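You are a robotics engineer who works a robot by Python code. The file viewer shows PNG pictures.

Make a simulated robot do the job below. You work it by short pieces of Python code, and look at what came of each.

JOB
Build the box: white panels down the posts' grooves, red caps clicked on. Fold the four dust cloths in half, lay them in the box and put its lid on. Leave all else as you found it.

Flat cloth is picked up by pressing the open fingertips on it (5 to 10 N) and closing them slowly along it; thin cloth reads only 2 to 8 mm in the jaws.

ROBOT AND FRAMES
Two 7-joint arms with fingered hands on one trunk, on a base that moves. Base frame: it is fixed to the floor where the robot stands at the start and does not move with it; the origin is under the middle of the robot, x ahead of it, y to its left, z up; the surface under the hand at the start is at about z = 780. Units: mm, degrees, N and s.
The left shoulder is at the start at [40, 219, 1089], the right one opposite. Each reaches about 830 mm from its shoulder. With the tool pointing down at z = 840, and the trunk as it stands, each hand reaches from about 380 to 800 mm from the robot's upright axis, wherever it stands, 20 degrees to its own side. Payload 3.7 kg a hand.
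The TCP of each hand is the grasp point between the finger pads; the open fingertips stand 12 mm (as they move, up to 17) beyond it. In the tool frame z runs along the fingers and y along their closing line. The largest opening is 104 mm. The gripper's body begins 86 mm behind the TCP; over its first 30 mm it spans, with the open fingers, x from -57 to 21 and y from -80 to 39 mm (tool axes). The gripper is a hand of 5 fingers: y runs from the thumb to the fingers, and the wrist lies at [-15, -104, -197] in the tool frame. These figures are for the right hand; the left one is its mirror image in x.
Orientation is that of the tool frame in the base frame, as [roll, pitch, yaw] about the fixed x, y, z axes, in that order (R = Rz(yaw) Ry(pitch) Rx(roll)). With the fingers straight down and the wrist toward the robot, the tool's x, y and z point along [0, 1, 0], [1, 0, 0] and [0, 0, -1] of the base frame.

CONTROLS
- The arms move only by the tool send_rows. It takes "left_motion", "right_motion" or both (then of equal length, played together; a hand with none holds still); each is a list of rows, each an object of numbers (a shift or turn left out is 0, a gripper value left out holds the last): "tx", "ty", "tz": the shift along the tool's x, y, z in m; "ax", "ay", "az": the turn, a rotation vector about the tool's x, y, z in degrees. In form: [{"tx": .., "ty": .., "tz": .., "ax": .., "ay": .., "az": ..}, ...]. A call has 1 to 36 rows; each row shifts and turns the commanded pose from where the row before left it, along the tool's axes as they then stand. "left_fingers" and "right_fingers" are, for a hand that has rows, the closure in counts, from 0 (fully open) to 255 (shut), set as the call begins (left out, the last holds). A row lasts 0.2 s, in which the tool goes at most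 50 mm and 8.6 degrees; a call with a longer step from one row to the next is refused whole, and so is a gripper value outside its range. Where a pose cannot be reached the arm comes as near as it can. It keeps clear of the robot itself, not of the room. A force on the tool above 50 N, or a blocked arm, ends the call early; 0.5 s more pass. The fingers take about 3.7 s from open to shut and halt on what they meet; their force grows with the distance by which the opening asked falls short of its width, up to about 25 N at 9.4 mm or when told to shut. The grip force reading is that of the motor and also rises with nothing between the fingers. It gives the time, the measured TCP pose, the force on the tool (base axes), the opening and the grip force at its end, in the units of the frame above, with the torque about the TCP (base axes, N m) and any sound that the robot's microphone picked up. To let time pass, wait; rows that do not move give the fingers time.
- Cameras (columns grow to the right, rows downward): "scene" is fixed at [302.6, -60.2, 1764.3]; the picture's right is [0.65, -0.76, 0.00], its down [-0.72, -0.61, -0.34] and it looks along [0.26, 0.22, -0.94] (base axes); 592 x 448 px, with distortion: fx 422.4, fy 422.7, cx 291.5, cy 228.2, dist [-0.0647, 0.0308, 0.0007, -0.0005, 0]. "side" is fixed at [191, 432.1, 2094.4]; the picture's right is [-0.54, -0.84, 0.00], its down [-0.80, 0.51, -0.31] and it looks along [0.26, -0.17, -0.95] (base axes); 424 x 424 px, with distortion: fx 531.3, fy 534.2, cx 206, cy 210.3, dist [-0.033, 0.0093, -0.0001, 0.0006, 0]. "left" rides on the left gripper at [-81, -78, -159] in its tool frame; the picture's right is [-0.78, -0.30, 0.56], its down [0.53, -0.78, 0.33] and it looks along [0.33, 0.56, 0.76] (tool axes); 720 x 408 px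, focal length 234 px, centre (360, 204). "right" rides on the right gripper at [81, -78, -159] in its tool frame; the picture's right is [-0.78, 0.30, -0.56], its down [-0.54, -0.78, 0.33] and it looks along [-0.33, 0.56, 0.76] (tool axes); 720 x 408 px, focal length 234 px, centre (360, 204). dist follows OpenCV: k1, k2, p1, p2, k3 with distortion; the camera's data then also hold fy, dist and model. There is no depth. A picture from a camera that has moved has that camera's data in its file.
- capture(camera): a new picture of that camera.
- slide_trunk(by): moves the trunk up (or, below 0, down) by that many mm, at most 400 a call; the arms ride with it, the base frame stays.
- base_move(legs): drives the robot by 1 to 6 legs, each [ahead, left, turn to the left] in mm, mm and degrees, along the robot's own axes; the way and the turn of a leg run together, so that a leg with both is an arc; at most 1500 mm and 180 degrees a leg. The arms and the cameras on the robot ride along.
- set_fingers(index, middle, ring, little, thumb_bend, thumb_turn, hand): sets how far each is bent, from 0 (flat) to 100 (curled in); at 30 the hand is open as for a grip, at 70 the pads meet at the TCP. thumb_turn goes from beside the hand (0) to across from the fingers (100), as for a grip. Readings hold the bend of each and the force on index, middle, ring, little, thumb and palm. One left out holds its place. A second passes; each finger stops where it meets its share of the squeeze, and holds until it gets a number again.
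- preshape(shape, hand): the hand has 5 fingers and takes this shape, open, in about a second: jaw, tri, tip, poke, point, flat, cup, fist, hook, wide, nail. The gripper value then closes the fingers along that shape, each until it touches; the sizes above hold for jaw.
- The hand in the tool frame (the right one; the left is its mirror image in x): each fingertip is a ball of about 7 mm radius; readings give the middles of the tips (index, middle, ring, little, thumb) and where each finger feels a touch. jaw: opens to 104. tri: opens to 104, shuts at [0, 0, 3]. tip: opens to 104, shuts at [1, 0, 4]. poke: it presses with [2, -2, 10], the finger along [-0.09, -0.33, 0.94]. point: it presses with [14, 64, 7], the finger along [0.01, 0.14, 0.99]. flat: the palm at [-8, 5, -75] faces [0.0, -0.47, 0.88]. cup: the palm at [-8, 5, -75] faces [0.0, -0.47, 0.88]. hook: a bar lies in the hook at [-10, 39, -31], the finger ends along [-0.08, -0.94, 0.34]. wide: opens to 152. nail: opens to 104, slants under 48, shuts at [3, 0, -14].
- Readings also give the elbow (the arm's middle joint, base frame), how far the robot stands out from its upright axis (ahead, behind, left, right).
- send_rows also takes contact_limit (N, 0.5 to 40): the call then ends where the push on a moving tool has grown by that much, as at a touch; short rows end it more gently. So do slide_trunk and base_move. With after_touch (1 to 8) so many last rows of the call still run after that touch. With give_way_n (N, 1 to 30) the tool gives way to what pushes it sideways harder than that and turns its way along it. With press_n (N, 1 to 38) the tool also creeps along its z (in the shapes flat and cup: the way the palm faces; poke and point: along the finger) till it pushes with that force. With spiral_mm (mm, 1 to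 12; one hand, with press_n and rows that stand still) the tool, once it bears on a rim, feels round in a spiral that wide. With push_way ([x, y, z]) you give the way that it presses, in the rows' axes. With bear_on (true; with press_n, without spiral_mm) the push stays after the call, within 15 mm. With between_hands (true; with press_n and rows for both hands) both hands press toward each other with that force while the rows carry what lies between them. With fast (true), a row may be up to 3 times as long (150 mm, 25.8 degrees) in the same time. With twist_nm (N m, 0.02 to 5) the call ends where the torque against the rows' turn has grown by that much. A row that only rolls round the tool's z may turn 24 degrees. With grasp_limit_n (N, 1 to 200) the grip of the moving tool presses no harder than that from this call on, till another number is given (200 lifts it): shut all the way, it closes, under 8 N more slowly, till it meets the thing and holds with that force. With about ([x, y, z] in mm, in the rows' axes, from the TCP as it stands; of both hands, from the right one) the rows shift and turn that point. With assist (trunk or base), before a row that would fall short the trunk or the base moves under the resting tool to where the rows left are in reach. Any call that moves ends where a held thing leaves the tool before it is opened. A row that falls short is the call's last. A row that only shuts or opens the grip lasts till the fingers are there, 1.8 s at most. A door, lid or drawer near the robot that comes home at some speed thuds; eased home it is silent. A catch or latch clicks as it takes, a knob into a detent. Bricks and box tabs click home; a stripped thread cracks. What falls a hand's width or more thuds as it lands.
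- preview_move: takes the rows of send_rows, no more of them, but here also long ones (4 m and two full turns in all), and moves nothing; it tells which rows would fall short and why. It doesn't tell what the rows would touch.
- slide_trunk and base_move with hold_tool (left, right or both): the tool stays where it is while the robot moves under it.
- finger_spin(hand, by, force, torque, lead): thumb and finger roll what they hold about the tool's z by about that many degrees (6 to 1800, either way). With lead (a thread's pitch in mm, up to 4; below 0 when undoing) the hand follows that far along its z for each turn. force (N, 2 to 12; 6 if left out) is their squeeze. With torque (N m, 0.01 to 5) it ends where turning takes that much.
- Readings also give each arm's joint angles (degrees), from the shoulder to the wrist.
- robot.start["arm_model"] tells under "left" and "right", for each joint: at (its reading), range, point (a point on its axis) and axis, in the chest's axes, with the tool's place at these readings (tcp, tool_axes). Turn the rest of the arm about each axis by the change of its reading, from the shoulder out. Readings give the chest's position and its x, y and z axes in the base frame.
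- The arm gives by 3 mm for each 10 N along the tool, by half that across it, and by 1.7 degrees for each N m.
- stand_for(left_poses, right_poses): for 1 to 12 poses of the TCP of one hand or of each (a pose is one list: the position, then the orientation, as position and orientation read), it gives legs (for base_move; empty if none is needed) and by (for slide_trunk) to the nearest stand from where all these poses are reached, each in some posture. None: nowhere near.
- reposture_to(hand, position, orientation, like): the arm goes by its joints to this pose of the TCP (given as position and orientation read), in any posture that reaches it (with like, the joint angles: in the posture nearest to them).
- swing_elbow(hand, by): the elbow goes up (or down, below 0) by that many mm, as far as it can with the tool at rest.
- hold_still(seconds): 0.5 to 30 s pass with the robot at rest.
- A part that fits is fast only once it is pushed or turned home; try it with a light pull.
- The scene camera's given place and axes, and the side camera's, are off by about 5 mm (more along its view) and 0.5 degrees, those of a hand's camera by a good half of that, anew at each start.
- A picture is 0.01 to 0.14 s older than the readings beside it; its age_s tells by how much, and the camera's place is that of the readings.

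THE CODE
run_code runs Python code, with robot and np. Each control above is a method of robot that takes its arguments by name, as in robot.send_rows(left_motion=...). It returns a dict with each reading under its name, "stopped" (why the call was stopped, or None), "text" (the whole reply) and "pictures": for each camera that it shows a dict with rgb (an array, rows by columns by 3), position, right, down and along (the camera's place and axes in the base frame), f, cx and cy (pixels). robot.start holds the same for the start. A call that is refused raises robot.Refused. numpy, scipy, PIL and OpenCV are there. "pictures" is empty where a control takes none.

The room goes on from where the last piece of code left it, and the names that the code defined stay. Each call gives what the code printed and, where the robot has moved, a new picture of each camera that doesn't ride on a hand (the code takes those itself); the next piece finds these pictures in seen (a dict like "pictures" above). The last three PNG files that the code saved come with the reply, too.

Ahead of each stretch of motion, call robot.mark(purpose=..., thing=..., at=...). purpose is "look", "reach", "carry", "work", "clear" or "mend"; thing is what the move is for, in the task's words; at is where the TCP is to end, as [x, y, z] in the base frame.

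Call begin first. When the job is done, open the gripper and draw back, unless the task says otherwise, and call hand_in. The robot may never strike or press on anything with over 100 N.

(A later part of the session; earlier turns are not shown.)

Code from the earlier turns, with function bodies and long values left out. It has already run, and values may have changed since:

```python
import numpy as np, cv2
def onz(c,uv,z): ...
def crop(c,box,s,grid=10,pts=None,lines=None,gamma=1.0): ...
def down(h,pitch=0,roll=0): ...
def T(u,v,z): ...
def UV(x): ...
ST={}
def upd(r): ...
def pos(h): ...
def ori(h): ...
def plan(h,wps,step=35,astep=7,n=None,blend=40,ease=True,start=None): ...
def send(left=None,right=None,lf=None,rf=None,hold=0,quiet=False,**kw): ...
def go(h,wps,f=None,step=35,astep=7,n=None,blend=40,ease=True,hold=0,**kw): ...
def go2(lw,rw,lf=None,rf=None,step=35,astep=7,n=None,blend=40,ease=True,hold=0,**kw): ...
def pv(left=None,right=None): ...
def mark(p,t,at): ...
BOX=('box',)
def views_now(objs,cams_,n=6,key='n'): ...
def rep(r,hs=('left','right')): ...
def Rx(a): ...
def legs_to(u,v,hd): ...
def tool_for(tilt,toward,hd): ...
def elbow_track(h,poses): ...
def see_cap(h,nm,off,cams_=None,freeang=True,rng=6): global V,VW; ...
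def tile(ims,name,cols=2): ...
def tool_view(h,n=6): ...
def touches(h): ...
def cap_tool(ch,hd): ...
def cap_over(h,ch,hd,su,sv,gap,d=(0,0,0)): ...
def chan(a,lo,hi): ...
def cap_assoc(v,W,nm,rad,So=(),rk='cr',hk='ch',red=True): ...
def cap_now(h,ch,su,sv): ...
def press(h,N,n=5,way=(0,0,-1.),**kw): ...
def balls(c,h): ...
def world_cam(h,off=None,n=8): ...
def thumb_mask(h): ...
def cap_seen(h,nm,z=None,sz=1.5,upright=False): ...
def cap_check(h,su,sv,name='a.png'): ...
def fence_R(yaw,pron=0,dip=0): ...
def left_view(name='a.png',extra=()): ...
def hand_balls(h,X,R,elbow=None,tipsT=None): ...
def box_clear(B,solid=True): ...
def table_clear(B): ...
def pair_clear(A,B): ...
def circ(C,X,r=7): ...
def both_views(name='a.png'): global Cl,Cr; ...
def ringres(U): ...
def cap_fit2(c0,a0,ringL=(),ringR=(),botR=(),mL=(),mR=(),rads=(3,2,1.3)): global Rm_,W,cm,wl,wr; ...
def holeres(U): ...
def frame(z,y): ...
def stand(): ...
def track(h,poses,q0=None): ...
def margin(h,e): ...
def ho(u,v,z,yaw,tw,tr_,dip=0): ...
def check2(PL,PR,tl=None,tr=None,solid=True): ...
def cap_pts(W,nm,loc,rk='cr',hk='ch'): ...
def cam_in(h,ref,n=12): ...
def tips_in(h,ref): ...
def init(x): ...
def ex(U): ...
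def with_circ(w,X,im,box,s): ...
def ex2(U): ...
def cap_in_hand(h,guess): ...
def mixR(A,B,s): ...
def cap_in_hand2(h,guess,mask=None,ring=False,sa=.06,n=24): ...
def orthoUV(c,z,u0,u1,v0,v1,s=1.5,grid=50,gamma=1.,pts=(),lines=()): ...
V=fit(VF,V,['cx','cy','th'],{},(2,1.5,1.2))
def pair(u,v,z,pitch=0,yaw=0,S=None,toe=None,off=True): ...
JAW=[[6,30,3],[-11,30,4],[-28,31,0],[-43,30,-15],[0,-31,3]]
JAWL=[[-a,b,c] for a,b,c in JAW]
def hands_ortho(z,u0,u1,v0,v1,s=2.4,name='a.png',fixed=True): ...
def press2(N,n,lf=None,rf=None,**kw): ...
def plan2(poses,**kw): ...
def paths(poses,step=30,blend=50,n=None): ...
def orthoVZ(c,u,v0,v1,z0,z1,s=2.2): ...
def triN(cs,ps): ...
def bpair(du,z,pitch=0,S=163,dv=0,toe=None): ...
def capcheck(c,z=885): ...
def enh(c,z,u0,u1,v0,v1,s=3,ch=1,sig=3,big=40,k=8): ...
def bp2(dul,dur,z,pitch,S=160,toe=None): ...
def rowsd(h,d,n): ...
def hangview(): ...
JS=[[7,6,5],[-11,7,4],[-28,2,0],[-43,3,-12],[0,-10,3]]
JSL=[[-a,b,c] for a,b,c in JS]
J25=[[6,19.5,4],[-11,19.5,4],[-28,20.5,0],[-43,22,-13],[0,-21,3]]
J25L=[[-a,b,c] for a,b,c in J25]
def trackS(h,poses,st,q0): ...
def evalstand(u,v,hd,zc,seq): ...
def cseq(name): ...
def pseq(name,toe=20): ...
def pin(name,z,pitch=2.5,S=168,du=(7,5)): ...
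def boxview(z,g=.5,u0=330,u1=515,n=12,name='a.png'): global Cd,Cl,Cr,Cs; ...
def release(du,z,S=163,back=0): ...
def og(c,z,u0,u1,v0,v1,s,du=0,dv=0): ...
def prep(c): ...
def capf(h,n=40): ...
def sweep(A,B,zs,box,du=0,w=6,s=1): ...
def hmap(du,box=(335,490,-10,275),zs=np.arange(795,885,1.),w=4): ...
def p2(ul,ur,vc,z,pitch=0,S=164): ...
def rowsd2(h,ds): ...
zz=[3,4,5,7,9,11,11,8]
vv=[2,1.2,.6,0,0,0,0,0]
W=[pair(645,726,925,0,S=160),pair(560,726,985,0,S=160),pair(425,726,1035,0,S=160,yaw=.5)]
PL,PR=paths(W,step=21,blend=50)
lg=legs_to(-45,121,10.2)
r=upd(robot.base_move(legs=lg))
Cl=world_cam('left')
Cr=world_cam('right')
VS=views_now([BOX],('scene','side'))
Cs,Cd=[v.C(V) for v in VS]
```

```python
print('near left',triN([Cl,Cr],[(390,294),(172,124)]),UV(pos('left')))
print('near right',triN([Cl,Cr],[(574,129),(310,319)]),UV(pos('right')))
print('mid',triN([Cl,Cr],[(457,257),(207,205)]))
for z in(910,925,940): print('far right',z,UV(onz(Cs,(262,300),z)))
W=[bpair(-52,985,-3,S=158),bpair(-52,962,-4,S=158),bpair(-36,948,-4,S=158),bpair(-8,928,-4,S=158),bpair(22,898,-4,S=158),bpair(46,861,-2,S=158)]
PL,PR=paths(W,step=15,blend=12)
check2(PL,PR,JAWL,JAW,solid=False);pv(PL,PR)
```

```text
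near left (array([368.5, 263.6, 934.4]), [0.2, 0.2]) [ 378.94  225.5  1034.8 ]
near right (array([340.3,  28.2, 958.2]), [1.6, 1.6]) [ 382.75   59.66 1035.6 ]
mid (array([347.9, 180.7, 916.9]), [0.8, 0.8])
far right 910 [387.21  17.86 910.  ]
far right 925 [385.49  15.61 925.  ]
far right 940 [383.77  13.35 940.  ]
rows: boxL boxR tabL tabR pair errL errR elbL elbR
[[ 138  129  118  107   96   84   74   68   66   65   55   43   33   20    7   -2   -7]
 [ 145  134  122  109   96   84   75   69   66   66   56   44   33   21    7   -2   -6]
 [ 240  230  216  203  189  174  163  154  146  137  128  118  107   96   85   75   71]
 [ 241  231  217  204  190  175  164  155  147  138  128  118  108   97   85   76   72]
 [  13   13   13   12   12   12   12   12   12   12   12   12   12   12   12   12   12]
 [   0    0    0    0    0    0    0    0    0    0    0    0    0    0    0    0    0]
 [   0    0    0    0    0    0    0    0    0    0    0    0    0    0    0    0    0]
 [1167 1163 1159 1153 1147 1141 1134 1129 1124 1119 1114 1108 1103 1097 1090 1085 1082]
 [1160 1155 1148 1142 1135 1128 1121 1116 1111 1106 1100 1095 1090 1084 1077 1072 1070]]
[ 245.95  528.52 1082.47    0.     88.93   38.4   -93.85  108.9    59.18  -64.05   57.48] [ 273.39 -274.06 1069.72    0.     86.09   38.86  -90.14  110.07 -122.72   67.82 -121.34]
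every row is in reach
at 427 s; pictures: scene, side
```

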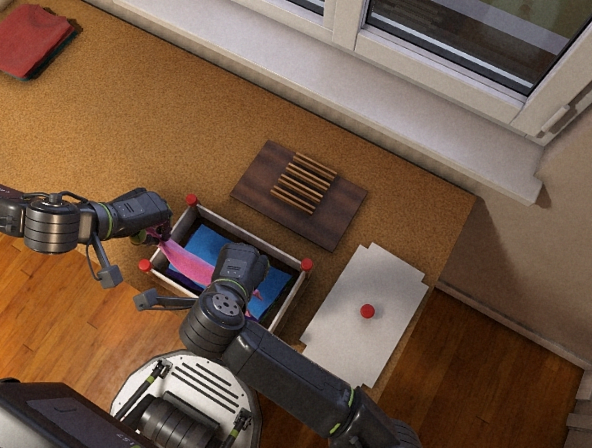

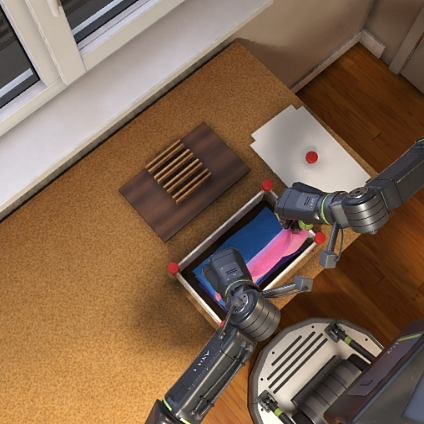

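```python
W=[bpair(-50,985,-3,S=158),bpair(-50,961,-4,S=158),bpair(-36,947,-4,S=158),bpair(-10,927,-3,S=158),bpair(12,903,-1,S=158)]
PL,PR=paths(W+[bpair(40,862,3,S=158)],step=15,blend=12)
check2(PL,PR,J25L,J25,solid=False)
PL,PR=paths(W,step=14,blend=12)
r=send(left=PL,right=PR)
boxview(838,.9,u0=310)
tile([crop(Cl,(250,20,680,400),2.1,grid=0,gamma=.9),crop(Cr,(40,20,470,400),2.1,grid=0,gamma=.9)],'b.png')
```

```text
rows: boxL boxR tabL tabR pair errL errR elbL elbR
[[ 140  130  118  107   95   83   75   71   70   65   52   40   29   21   10    5]
 [ 147  136  122  108   95   83   75   71   71   66   53   41   30   22   11    6]
 [ 240  229  215  201  187  172  160  151  142  132  122  111   99   86   76   71]
 [ 241  230  216  202  187  173  161  152  143  133  123  112  100   87   77   72]
 [  13   13   12   12   12   12   12   12   12   12   12   12   12   12   12   12]
 [   0    0    0    0    0    0    0    0    0    0    0    0    0    0    0    0]
 [   0    0    0    0    0    0    0    0    0    0    0    0    0    0    0    0]
 [1167 1163 1158 1152 1146 1139 1132 1126 1121 1115 1109 1103 1095 1088 1082 1079]
 [1160 1154 1148 1141 1133 1126 1119 1113 1108 1102 1096 1089 1083 1075 1070 1067]]
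[ 240.53  535.43 1079.48    0.     88.3    39.97  -94.69  114.13   51.14  -64.25   62.73] [ 268.81 -280.58 1066.95    0.     85.47   40.27  -91.13  115.21 -130.34   68.1  -116.49]
t=429.9 left p=[385.9 277.4 902.4] uv=[424.54 213.62] head=-9.91 z=[-0.018, -0.004, -1.0] F=[-0.3, -0.6, -0.2] M=[0.03, -0.06, 0.04] w=0.0 gf=25.2 ff=[0.0, 0.0, 0.1, 0.0, 0.0, 0.0] q=[93.7, 41.3, -91.2, 118.3, 61.9, -70.6, 62.0]
t=429.9 right p=[414.7 116.2 903.7] uv=[427.77  49.9 ] head=30.10 z=[-0.015, -0.002, -1.0] F=[-0.3, 0.8, -0.2] M=[-0.08, -0.05, -0.06] w=0.0 gf=25.0 ff=[0.0, 0.0, 0.1, 0.0, 0.0, 0.0] q=[90.2, 41.1, -86.9, 119.0, -119.9, 74.3, -117.6]
  > left joints allow a turn about the tool's z of: [200.0, -130.0]
  > right joints allow a turn about the tool's z of: [320.0, -30.0]
  elbow left [ 238.28  539.16 1102.8 ]
  elbow right [ 264.43 -285.89 1089.  ]
at 430 s; pictures: scene, side, a.png, b.png
```

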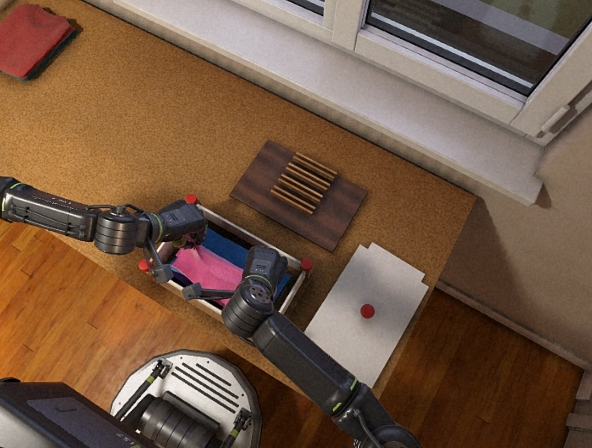

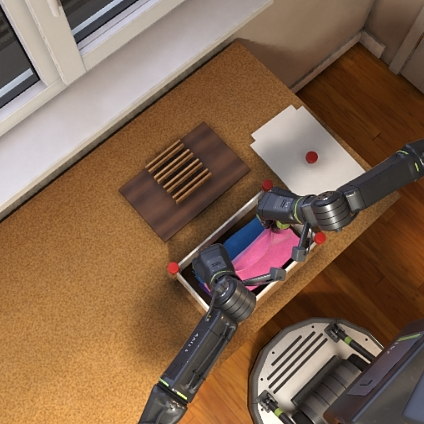

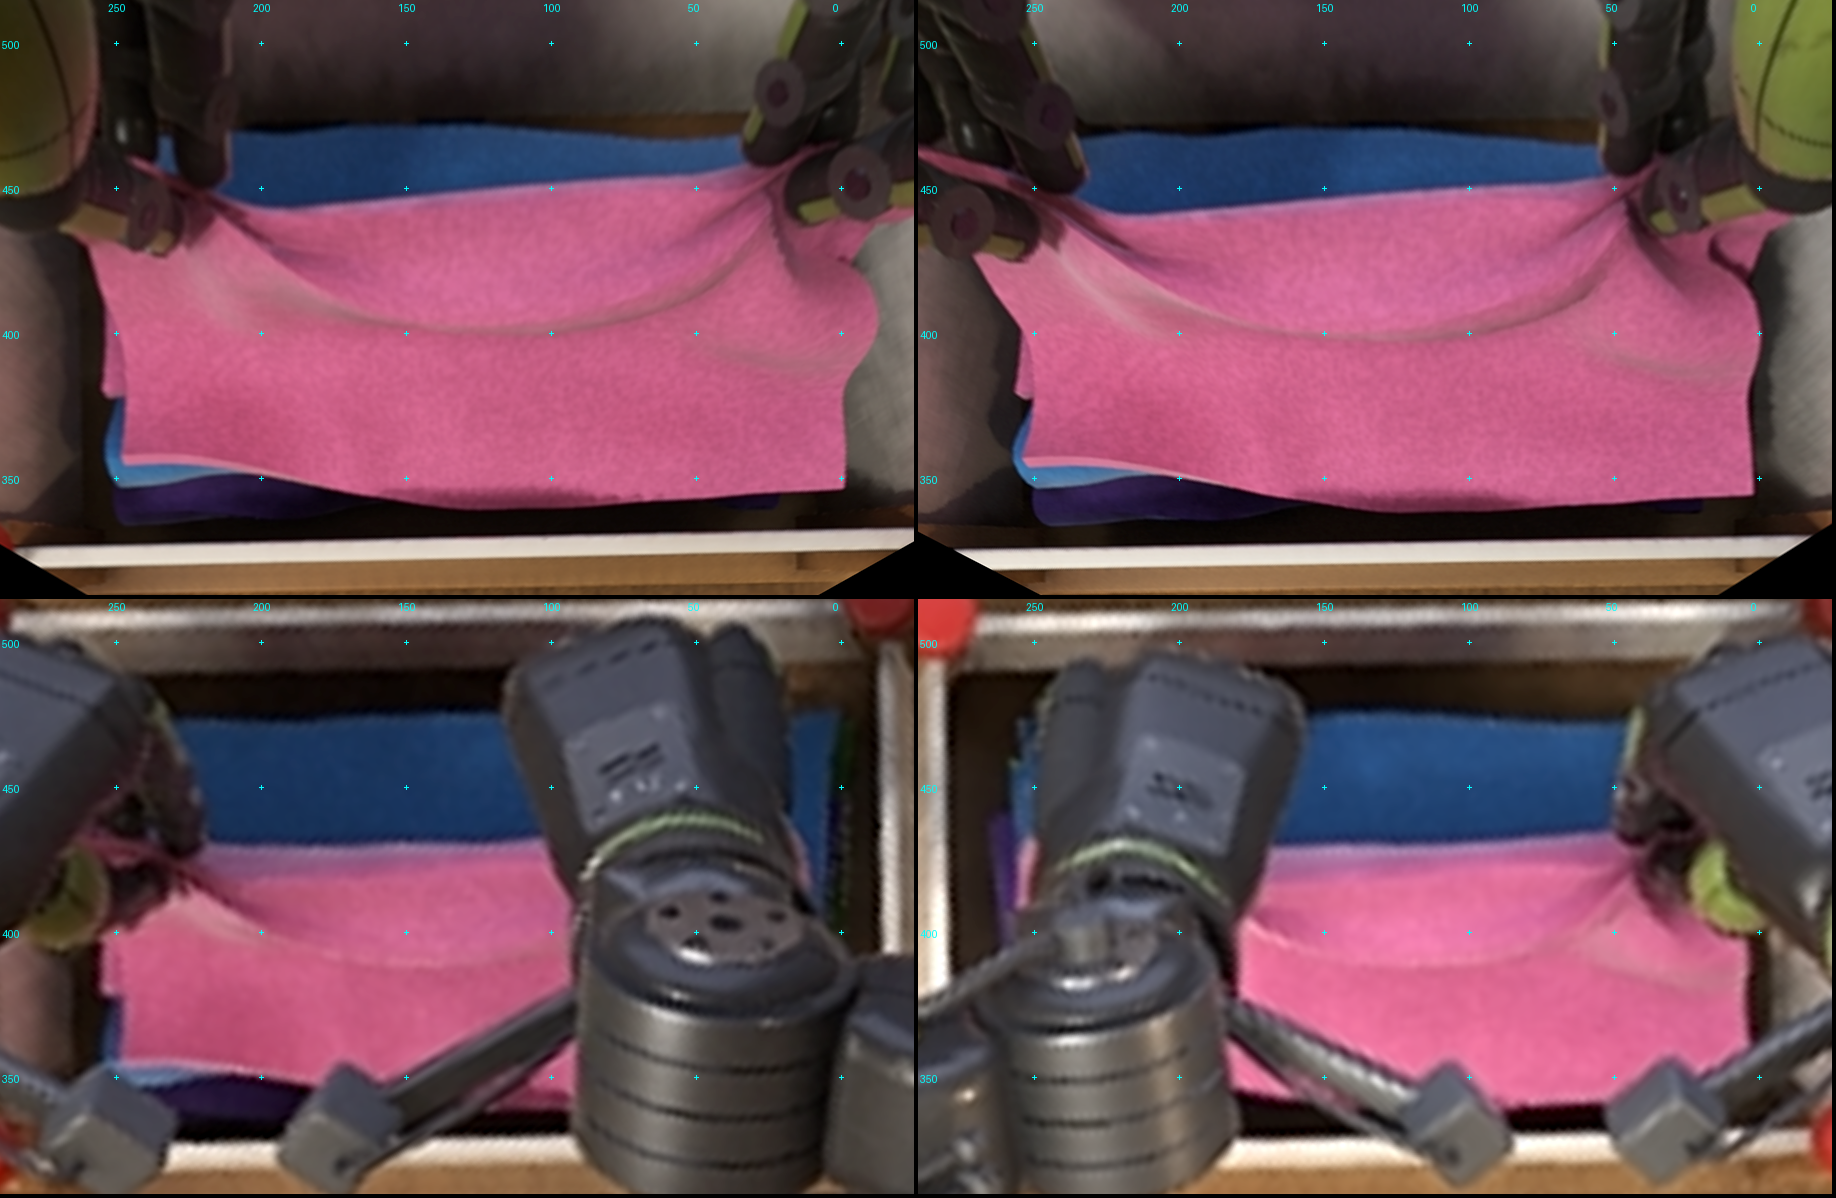

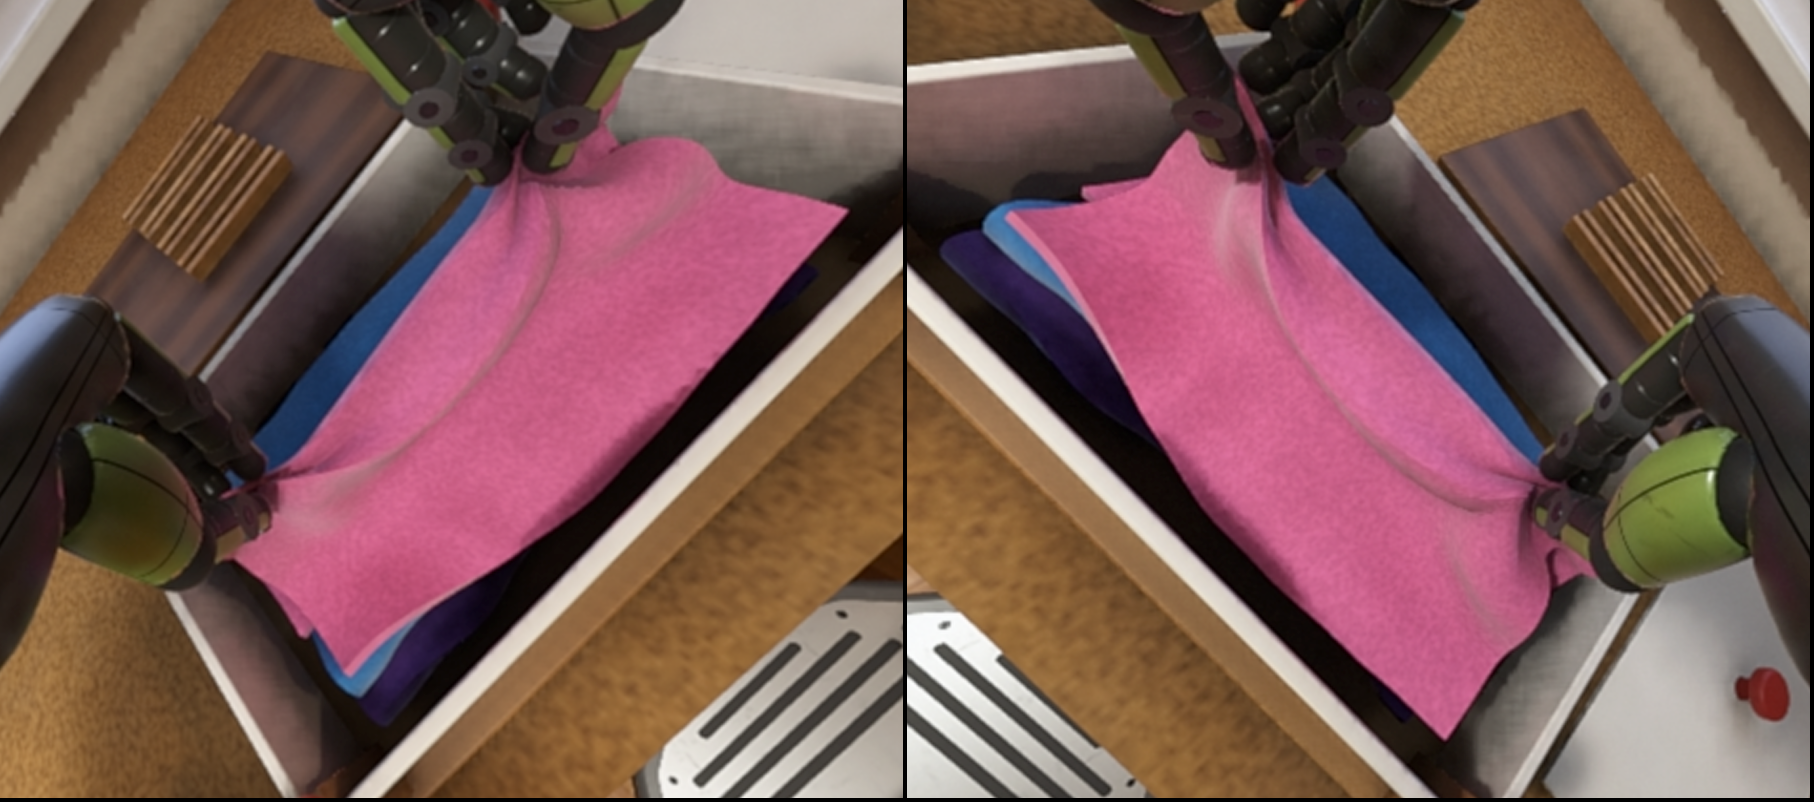

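```python
import inspect
print(UV(pos('left')),UV(pos('right')),ori('left'),ori('right'))
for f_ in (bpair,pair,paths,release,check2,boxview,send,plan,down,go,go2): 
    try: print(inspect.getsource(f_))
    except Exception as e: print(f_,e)
boxview(840,.9,u0=310)
```

```text
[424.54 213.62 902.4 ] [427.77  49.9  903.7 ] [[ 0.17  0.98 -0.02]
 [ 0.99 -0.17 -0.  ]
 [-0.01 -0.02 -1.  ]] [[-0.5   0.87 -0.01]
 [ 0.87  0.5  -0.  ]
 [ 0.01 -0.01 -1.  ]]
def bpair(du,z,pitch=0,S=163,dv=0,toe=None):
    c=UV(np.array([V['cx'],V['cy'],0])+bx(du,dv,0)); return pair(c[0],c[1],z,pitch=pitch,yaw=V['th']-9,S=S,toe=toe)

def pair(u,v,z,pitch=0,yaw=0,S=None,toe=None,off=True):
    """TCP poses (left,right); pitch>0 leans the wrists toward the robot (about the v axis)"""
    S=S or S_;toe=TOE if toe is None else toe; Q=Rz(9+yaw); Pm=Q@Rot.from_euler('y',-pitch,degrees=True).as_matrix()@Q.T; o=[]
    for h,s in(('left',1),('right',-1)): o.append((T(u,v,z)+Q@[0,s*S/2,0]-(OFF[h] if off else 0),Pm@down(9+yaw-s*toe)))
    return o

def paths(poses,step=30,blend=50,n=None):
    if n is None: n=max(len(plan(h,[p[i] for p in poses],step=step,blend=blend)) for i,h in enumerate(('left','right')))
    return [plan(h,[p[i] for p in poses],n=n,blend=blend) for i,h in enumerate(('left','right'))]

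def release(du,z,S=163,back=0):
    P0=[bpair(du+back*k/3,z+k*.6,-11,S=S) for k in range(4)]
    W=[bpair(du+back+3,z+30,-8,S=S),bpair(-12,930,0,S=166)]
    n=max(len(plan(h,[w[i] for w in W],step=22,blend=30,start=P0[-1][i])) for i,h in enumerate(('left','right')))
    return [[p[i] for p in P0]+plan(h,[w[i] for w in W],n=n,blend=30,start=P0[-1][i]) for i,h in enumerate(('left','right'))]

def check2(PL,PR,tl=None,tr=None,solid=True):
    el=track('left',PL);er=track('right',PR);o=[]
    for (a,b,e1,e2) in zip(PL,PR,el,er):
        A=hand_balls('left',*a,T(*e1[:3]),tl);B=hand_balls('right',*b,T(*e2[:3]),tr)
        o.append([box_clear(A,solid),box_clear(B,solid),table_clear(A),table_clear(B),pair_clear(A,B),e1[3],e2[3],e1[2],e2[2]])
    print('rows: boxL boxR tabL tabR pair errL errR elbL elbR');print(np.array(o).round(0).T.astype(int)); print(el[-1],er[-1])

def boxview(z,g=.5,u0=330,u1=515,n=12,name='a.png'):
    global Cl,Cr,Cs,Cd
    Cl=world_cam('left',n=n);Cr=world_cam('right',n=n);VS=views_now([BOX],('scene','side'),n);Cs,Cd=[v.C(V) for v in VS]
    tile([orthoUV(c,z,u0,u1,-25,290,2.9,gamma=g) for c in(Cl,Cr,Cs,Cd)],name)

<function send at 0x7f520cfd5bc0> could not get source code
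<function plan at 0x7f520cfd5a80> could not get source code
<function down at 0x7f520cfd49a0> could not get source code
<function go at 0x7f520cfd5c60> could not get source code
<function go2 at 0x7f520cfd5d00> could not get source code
at 430 s; pictures: a.png
```

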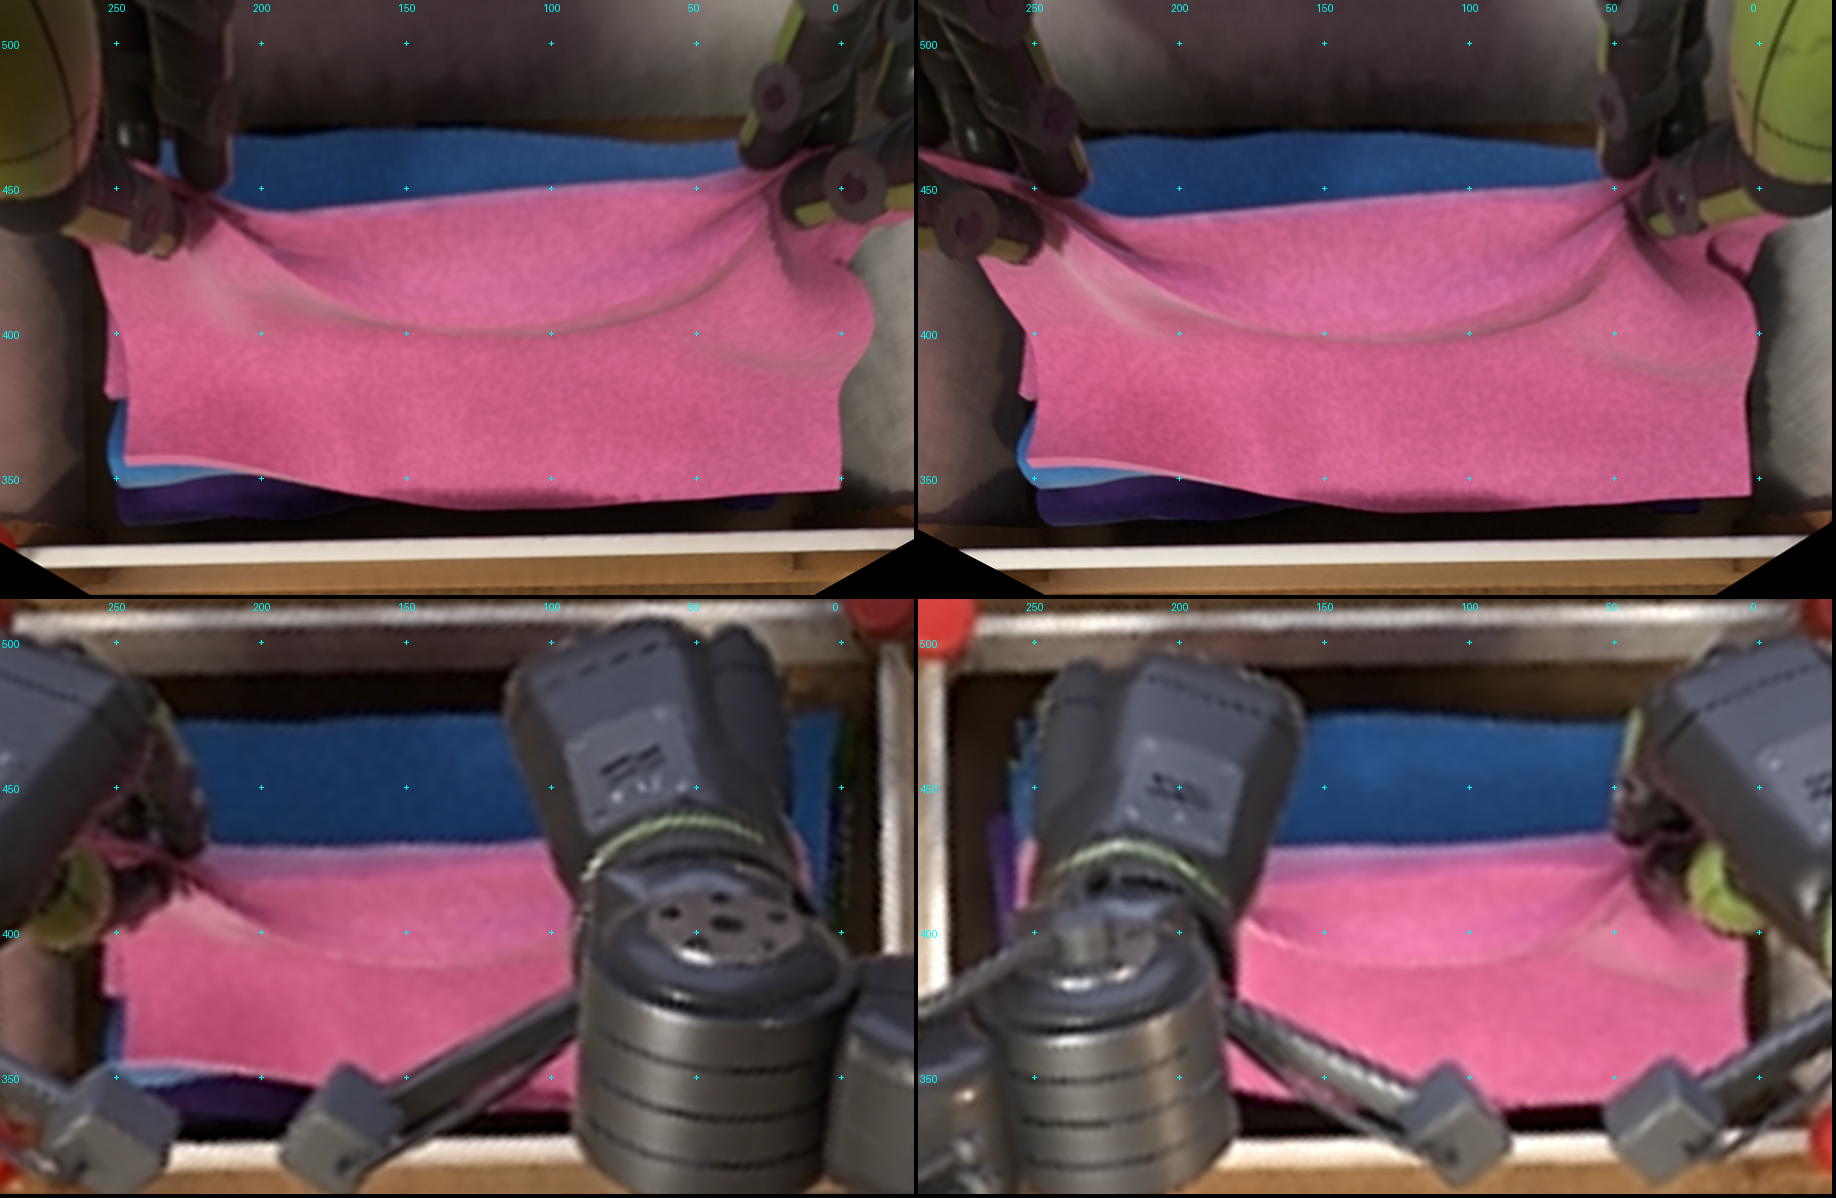

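```python
W=[bpair(42,860,3,S=158)]
PL,PR=paths(W,step=12)
print(len(PL))
check2(PL,PR,JSL,JS)
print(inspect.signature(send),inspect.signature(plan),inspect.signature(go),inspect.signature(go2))
print(ST.keys() if hasattr(ST,'keys') else type(ST))
for h in('left','right'):
    print(h,ST[h] if h in ST else None)
```

```text
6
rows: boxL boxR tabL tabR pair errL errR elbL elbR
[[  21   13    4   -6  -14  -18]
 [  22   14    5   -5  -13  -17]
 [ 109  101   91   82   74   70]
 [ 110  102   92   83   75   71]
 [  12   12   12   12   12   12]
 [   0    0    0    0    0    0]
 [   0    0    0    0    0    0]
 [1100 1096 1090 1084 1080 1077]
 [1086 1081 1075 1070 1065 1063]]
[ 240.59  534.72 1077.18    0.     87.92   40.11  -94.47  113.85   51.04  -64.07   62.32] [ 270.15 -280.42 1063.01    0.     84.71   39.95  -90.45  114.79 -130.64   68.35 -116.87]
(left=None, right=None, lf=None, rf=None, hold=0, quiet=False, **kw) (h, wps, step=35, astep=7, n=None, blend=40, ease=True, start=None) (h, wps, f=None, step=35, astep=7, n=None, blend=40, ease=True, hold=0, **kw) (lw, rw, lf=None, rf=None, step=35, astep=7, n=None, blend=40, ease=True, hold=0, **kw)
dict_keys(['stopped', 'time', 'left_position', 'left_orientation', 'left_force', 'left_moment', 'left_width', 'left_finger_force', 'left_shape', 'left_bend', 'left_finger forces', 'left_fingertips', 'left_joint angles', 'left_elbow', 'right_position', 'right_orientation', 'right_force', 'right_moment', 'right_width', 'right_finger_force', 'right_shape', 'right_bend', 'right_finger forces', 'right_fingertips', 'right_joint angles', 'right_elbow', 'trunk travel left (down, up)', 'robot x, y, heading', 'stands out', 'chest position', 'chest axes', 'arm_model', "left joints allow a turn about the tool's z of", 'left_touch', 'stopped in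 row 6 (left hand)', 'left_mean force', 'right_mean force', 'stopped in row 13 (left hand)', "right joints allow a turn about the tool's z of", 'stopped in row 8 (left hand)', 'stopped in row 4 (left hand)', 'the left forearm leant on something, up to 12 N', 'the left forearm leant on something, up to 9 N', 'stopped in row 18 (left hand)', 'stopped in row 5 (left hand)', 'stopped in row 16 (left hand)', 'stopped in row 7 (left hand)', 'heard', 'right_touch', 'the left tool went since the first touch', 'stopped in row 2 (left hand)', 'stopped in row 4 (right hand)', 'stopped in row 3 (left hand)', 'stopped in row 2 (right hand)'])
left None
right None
at 430 s; pictures: none, as the robot has not moved
```

```python
check2(PL,PR,JSL,JS,False)
```

```text
rows: boxL boxR tabL tabR pair errL errR elbL elbR
[[  43   35   26   19   11    6]
 [  43   35   26   19   11    7]
 [ 109  101   91   82   74   70]
 [ 110  102   92   83   75   71]
 [  12   12   12   12   12   12]
 [   0    0    0    0    0    0]
 [   0    0    0    0    0    0]
 [1100 1096 1090 1084 1080 1077]
 [1086 1081 1075 1070 1065 1063]]
[ 240.59  534.72 1077.18    0.     87.92   40.11  -94.47  113.85   51.04  -64.07   62.32] [ 270.15 -280.42 1063.01    0.     84.71   39.95  -90.45  114.79 -130.64   68.35 -116.87]
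at 430 s; pictures: none, as the robot has not moved
```

```python
W=[bpair(40,862,3,S=158)]
PL,PR=paths(W,step=12)
mark('carry','pink dust cloth',W[0][1][0])
r=send(left=PL,right=PR)
boxview(840,.9,u0=310)
```

```text
t=431.4 left p=[413.3 284.2 861.7] uv=[452.67 216.05] head=-10.06 z=[0.053, 0.01, -0.999] F=[-0.1, -0.2, -0.4] M=[-0.01, -0.05, 0.03] w=0.0 gf=25.3 ff=[0.0, 0.0, 0.0, 0.0, 0.0, 0.1] q=[87.9, 40.6, -93.7, 115.0, 50.9, -65.3, 62.6]
t=431.4 right p=[441.5 122.5 862.8] uv=[455.23  51.93] head=29.93 z=[0.048, 0.014, -0.999] F=[-0.2, 0.3, -0.2] M=[-0.02, -0.03, -0.04] w=0.0 gf=24.9 ff=[0.0, 0.1, 0.1, 0.1, 0.0, 0.1] q=[84.9, 40.1, -89.9, 115.5, -130.3, 68.6, -116.9]
  > left joints allow a turn about the tool's z of: [200.0, -130.0]
  > right joints allow a turn about the tool's z of: [310.0, -30.0]
  elbow left [ 241.04  536.8  1075.8 ]
  elbow right [ 266.2 -281.1 1063.9]
at 431 s; pictures: scene, side, a.png
```

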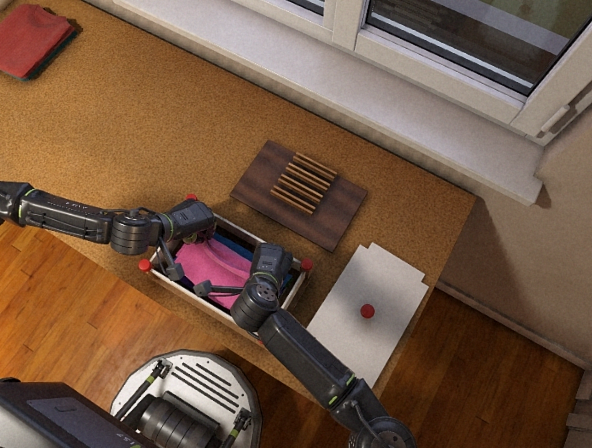

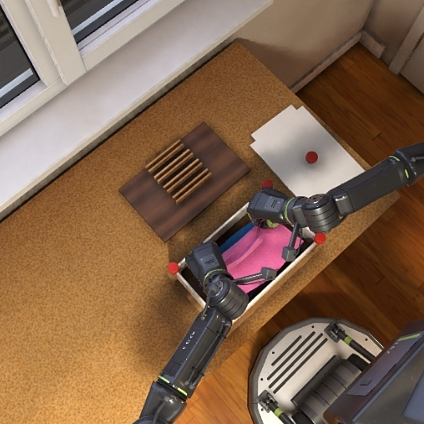

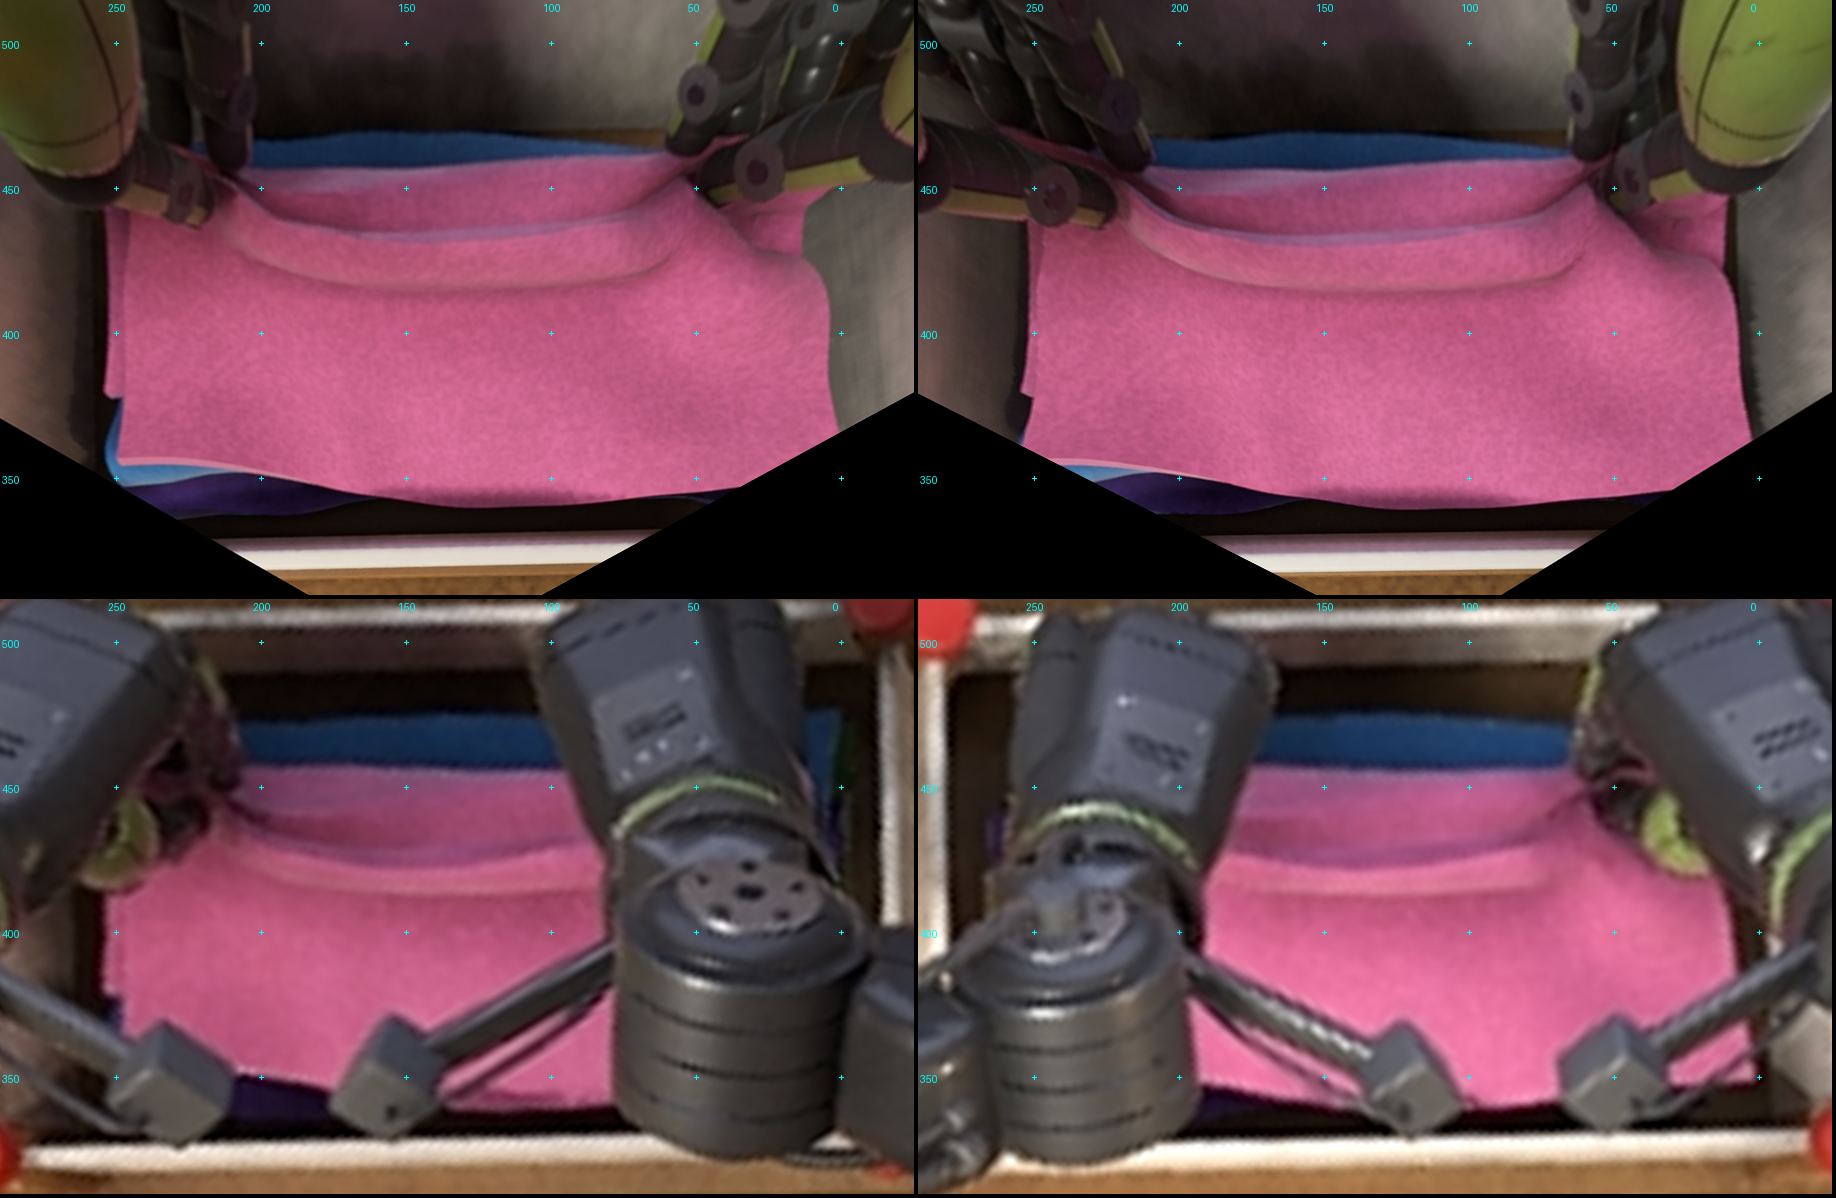

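```python
from PIL import Image
def up(a,k=2,g=.8):
    a=(255*(np.asarray(a,float)/255)**g).clip(0,255).astype('uint8'); return Image.fromarray(a).resize((a.shape[1]*k,a.shape[0]*k),Image.LANCZOS)
print(Cl.keys())
tile([up(Cl['rgb']),up(Cr['rgb'])],'a.png')
for du,z,p in((48,862,12),(52,860,18),(55,858,24)):
    W=[bpair(du,z,p,S=158)]
    PL,PR=paths(W,step=8); print(du,z,p); check2(PL,PR,J25L,J25,False)
```

```text
dict_keys(['position', 'right', 'down', 'along', 'f', 'cx', 'cy', 'rgb', 'name'])
48 862 12
rows: boxL boxR tabL tabR pair errL errR elbL elbR
[[   4    4]
 [   5    4]
 [  70   68]
 [  71   69]
 [  12   12]
 [   0    0]
 [   0    0]
 [1071 1065]
 [1059 1053]]
[ 235.34  540.29 1065.39    0.     85.22   41.41  -94.92  118.5    36.93  -64.58   68.21] [ 265.72 -285.42 1053.46    0.     82.55   41.04  -91.68  119.36 -144.11   68.65 -111.45]
52 860 18
rows: boxL boxR tabL tabR pair errL errR elbL elbR
[[   4    3    2    1]
 [   5    4    3    1]
 [  70   68   66   64]
 [  71   69   66   65]
 [  13   12   12   12]
 [   0    0    0    0]
 [   0    0    0    0]
 [1073 1067 1059 1055]
 [1061 1055 1048 1044]]
[ 232.18  542.56 1054.55    0.     82.75   41.95  -95.78  120.74   26.62  -65.15   71.99] [ 262.8  -287.42 1043.56    0.     80.32   41.47  -92.91  121.55 -154.07   69.1  -108.06]
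55 858 24
rows: boxL boxR tabL tabR pair errL errR elbL elbR
[[   5    4    2    0    0]
 [   5    4    3    1    0]
 [  70   67   64   62   61]
 [  71   68   65   63   61]
 [  13   12   12   12   12]
 [   0    0    0    0    0]
 [   0    0    0    0   29]
 [1073 1067 1057 1047 1042]
 [1061 1055 1046 1037 1103]]
[ 228.88  544.07 1042.34    0.     79.94   42.31  -96.78  122.47   16.01  -66.14   75.44] [ 266.89 -286.   1103.36   29.02   95.53   40.9  -112.64  122.94 -160.18   67.    -93.12]
at 431 s; pictures: a.png
```

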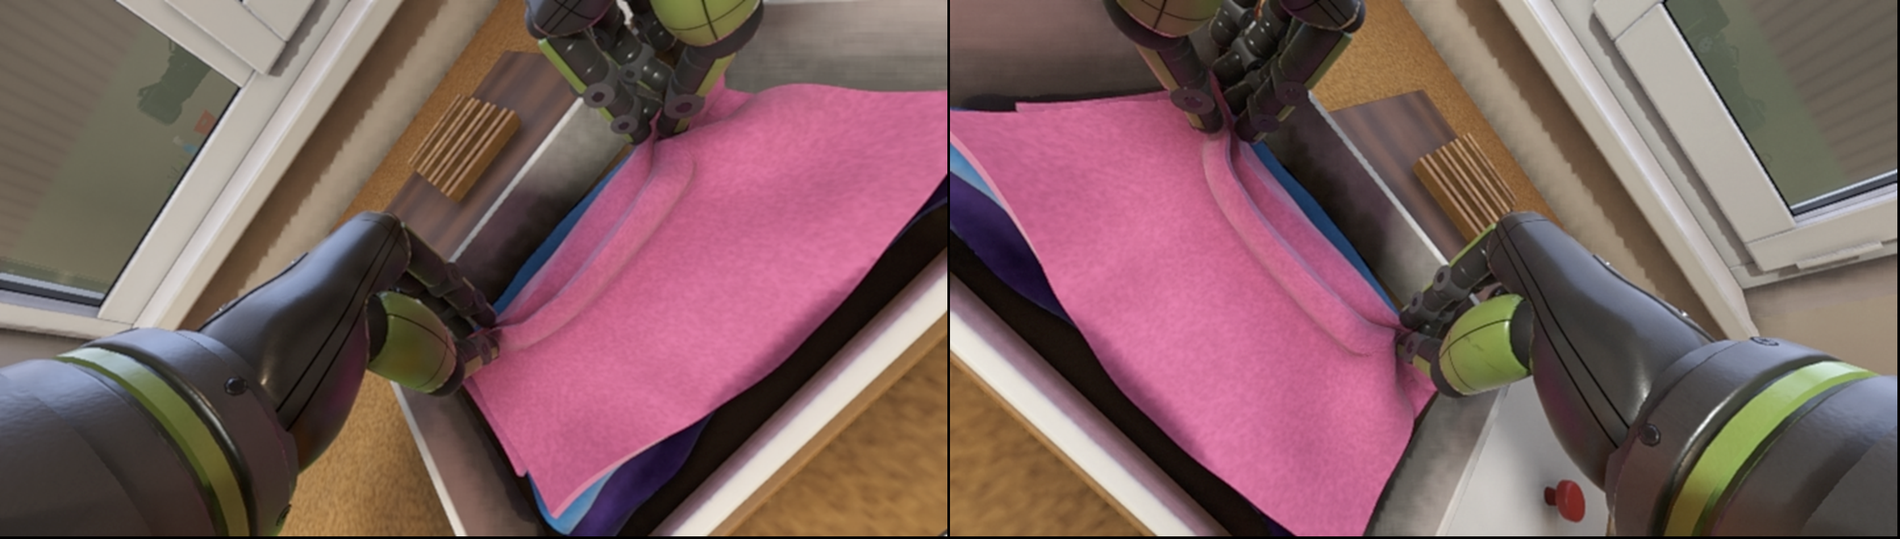

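```python
W=[bpair(47,861,12,S=158)]
PL,PR=paths(W,step=5)
P0=[bpair(47-k*.5,861+k*.7,12,S=158) for k in range(1,5)]
W2=[bpair(43,890,10,S=160),bpair(20,935,3,S=166)]
n=max(len(plan(h,[w[i] for w in W2],step=22,blend=30,start=P0[-1][i])) for i,h in enumerate(('left','right')))
RL,RR=[[p[i] for p in P0]+plan(h,[w[i] for w in W2],n=n,blend=30,start=P0[-1][i]) for i,h in enumerate(('left','right'))]
check2(PL+RL,PR+RR,J25L,J25,False)
```

```text
rows: boxL boxR tabL tabR pair errL errR elbL elbR
[[   4    4    5    5    6    7   11   22   34   46   56   61]
 [   5    4    5    6    7    7   11   22   35   47   56   62]
 [  69   67   68   69   69   70   77   91  109  125  138  144]
 [  70   68   69   70   70   71   78   92  109  126  139  145]
 [  12   12   12   12   12   12   12   14   15   17   19   20]
 [   0    0    0    0    0    0    0    0    0    0    0    0]
 [   0    0    0    0    0    0    0    0    0    0    0    0]
 [1071 1065 1065 1066 1066 1066 1071 1080 1091 1102 1110 1114]
 [1059 1053 1053 1054 1054 1054 1059 1067 1079 1089 1097 1101]]
[ 231.56  544.13 1114.24    0.     96.01   42.35  -89.2   118.91   61.81  -71.19   60.59] [ 265.3  -288.4  1101.01    0.     92.89   41.69  -85.2   119.73 -119.9    75.66 -117.9 ]
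at 431 s; pictures: none, as the robot has not moved
```

```python
mark('carry','pink dust cloth',W[0][1][0])
r=send(left=PL,right=PR,quiet=True)
print(ST['left_force'],ST['right_force'],r['stopped'])
mark('clear','pink dust cloth',W2[-1][1][0])
r=send(left=RL,right=RR,lf=195,rf=195)
boxview(840,.9,u0=310)
tile([up(Cl['rgb']),up(Cr['rgb'])],'b.png')
```

```text
[-0.5, -0.3, -0.4] [-0.3, 0.3, -0.1] None
t=434.8 left p=[392.6 284.8 935. ] uv=[432.32 219.88] head=-9.94 z=[0.054, 0.003, -0.999] F=[-0.3, -0.3, -0.6] M=[0.02, -0.08, 0.04] w=25.1 gf=0.0 ff=[0.0, 0.0, 0.1, 0.0, 0.1, 0.0] q=[96.9, 42.9, -89.8, 119.6, 61.9, -70.9, 61.4]
t=434.8 right p=[422.7 114.5 935.6] uv=[435.41  46.97] head=30.16 z=[0.052, 0.004, -0.999] F=[-0.3, 0.4, -0.5] M=[-0.03, -0.07, -0.05] w=24.4 gf=0.0 ff=[0.1, 0.0, 0.0, 0.0, 0.0, 0.0] q=[93.7, 41.6, -85.8, 119.8, -119.6, 75.3, -118.0]
  > left joints allow a turn about the tool's z of: [210.0, -150.0]
  > right joints allow a turn about the tool's z of: [320.0, -30.0]
  elbow left [ 231.53  546.41 1116.9 ]
  elbow right [ 261.97 -288.64 1105.  ]
at 435 s; pictures: scene, side, a.png, b.png
```

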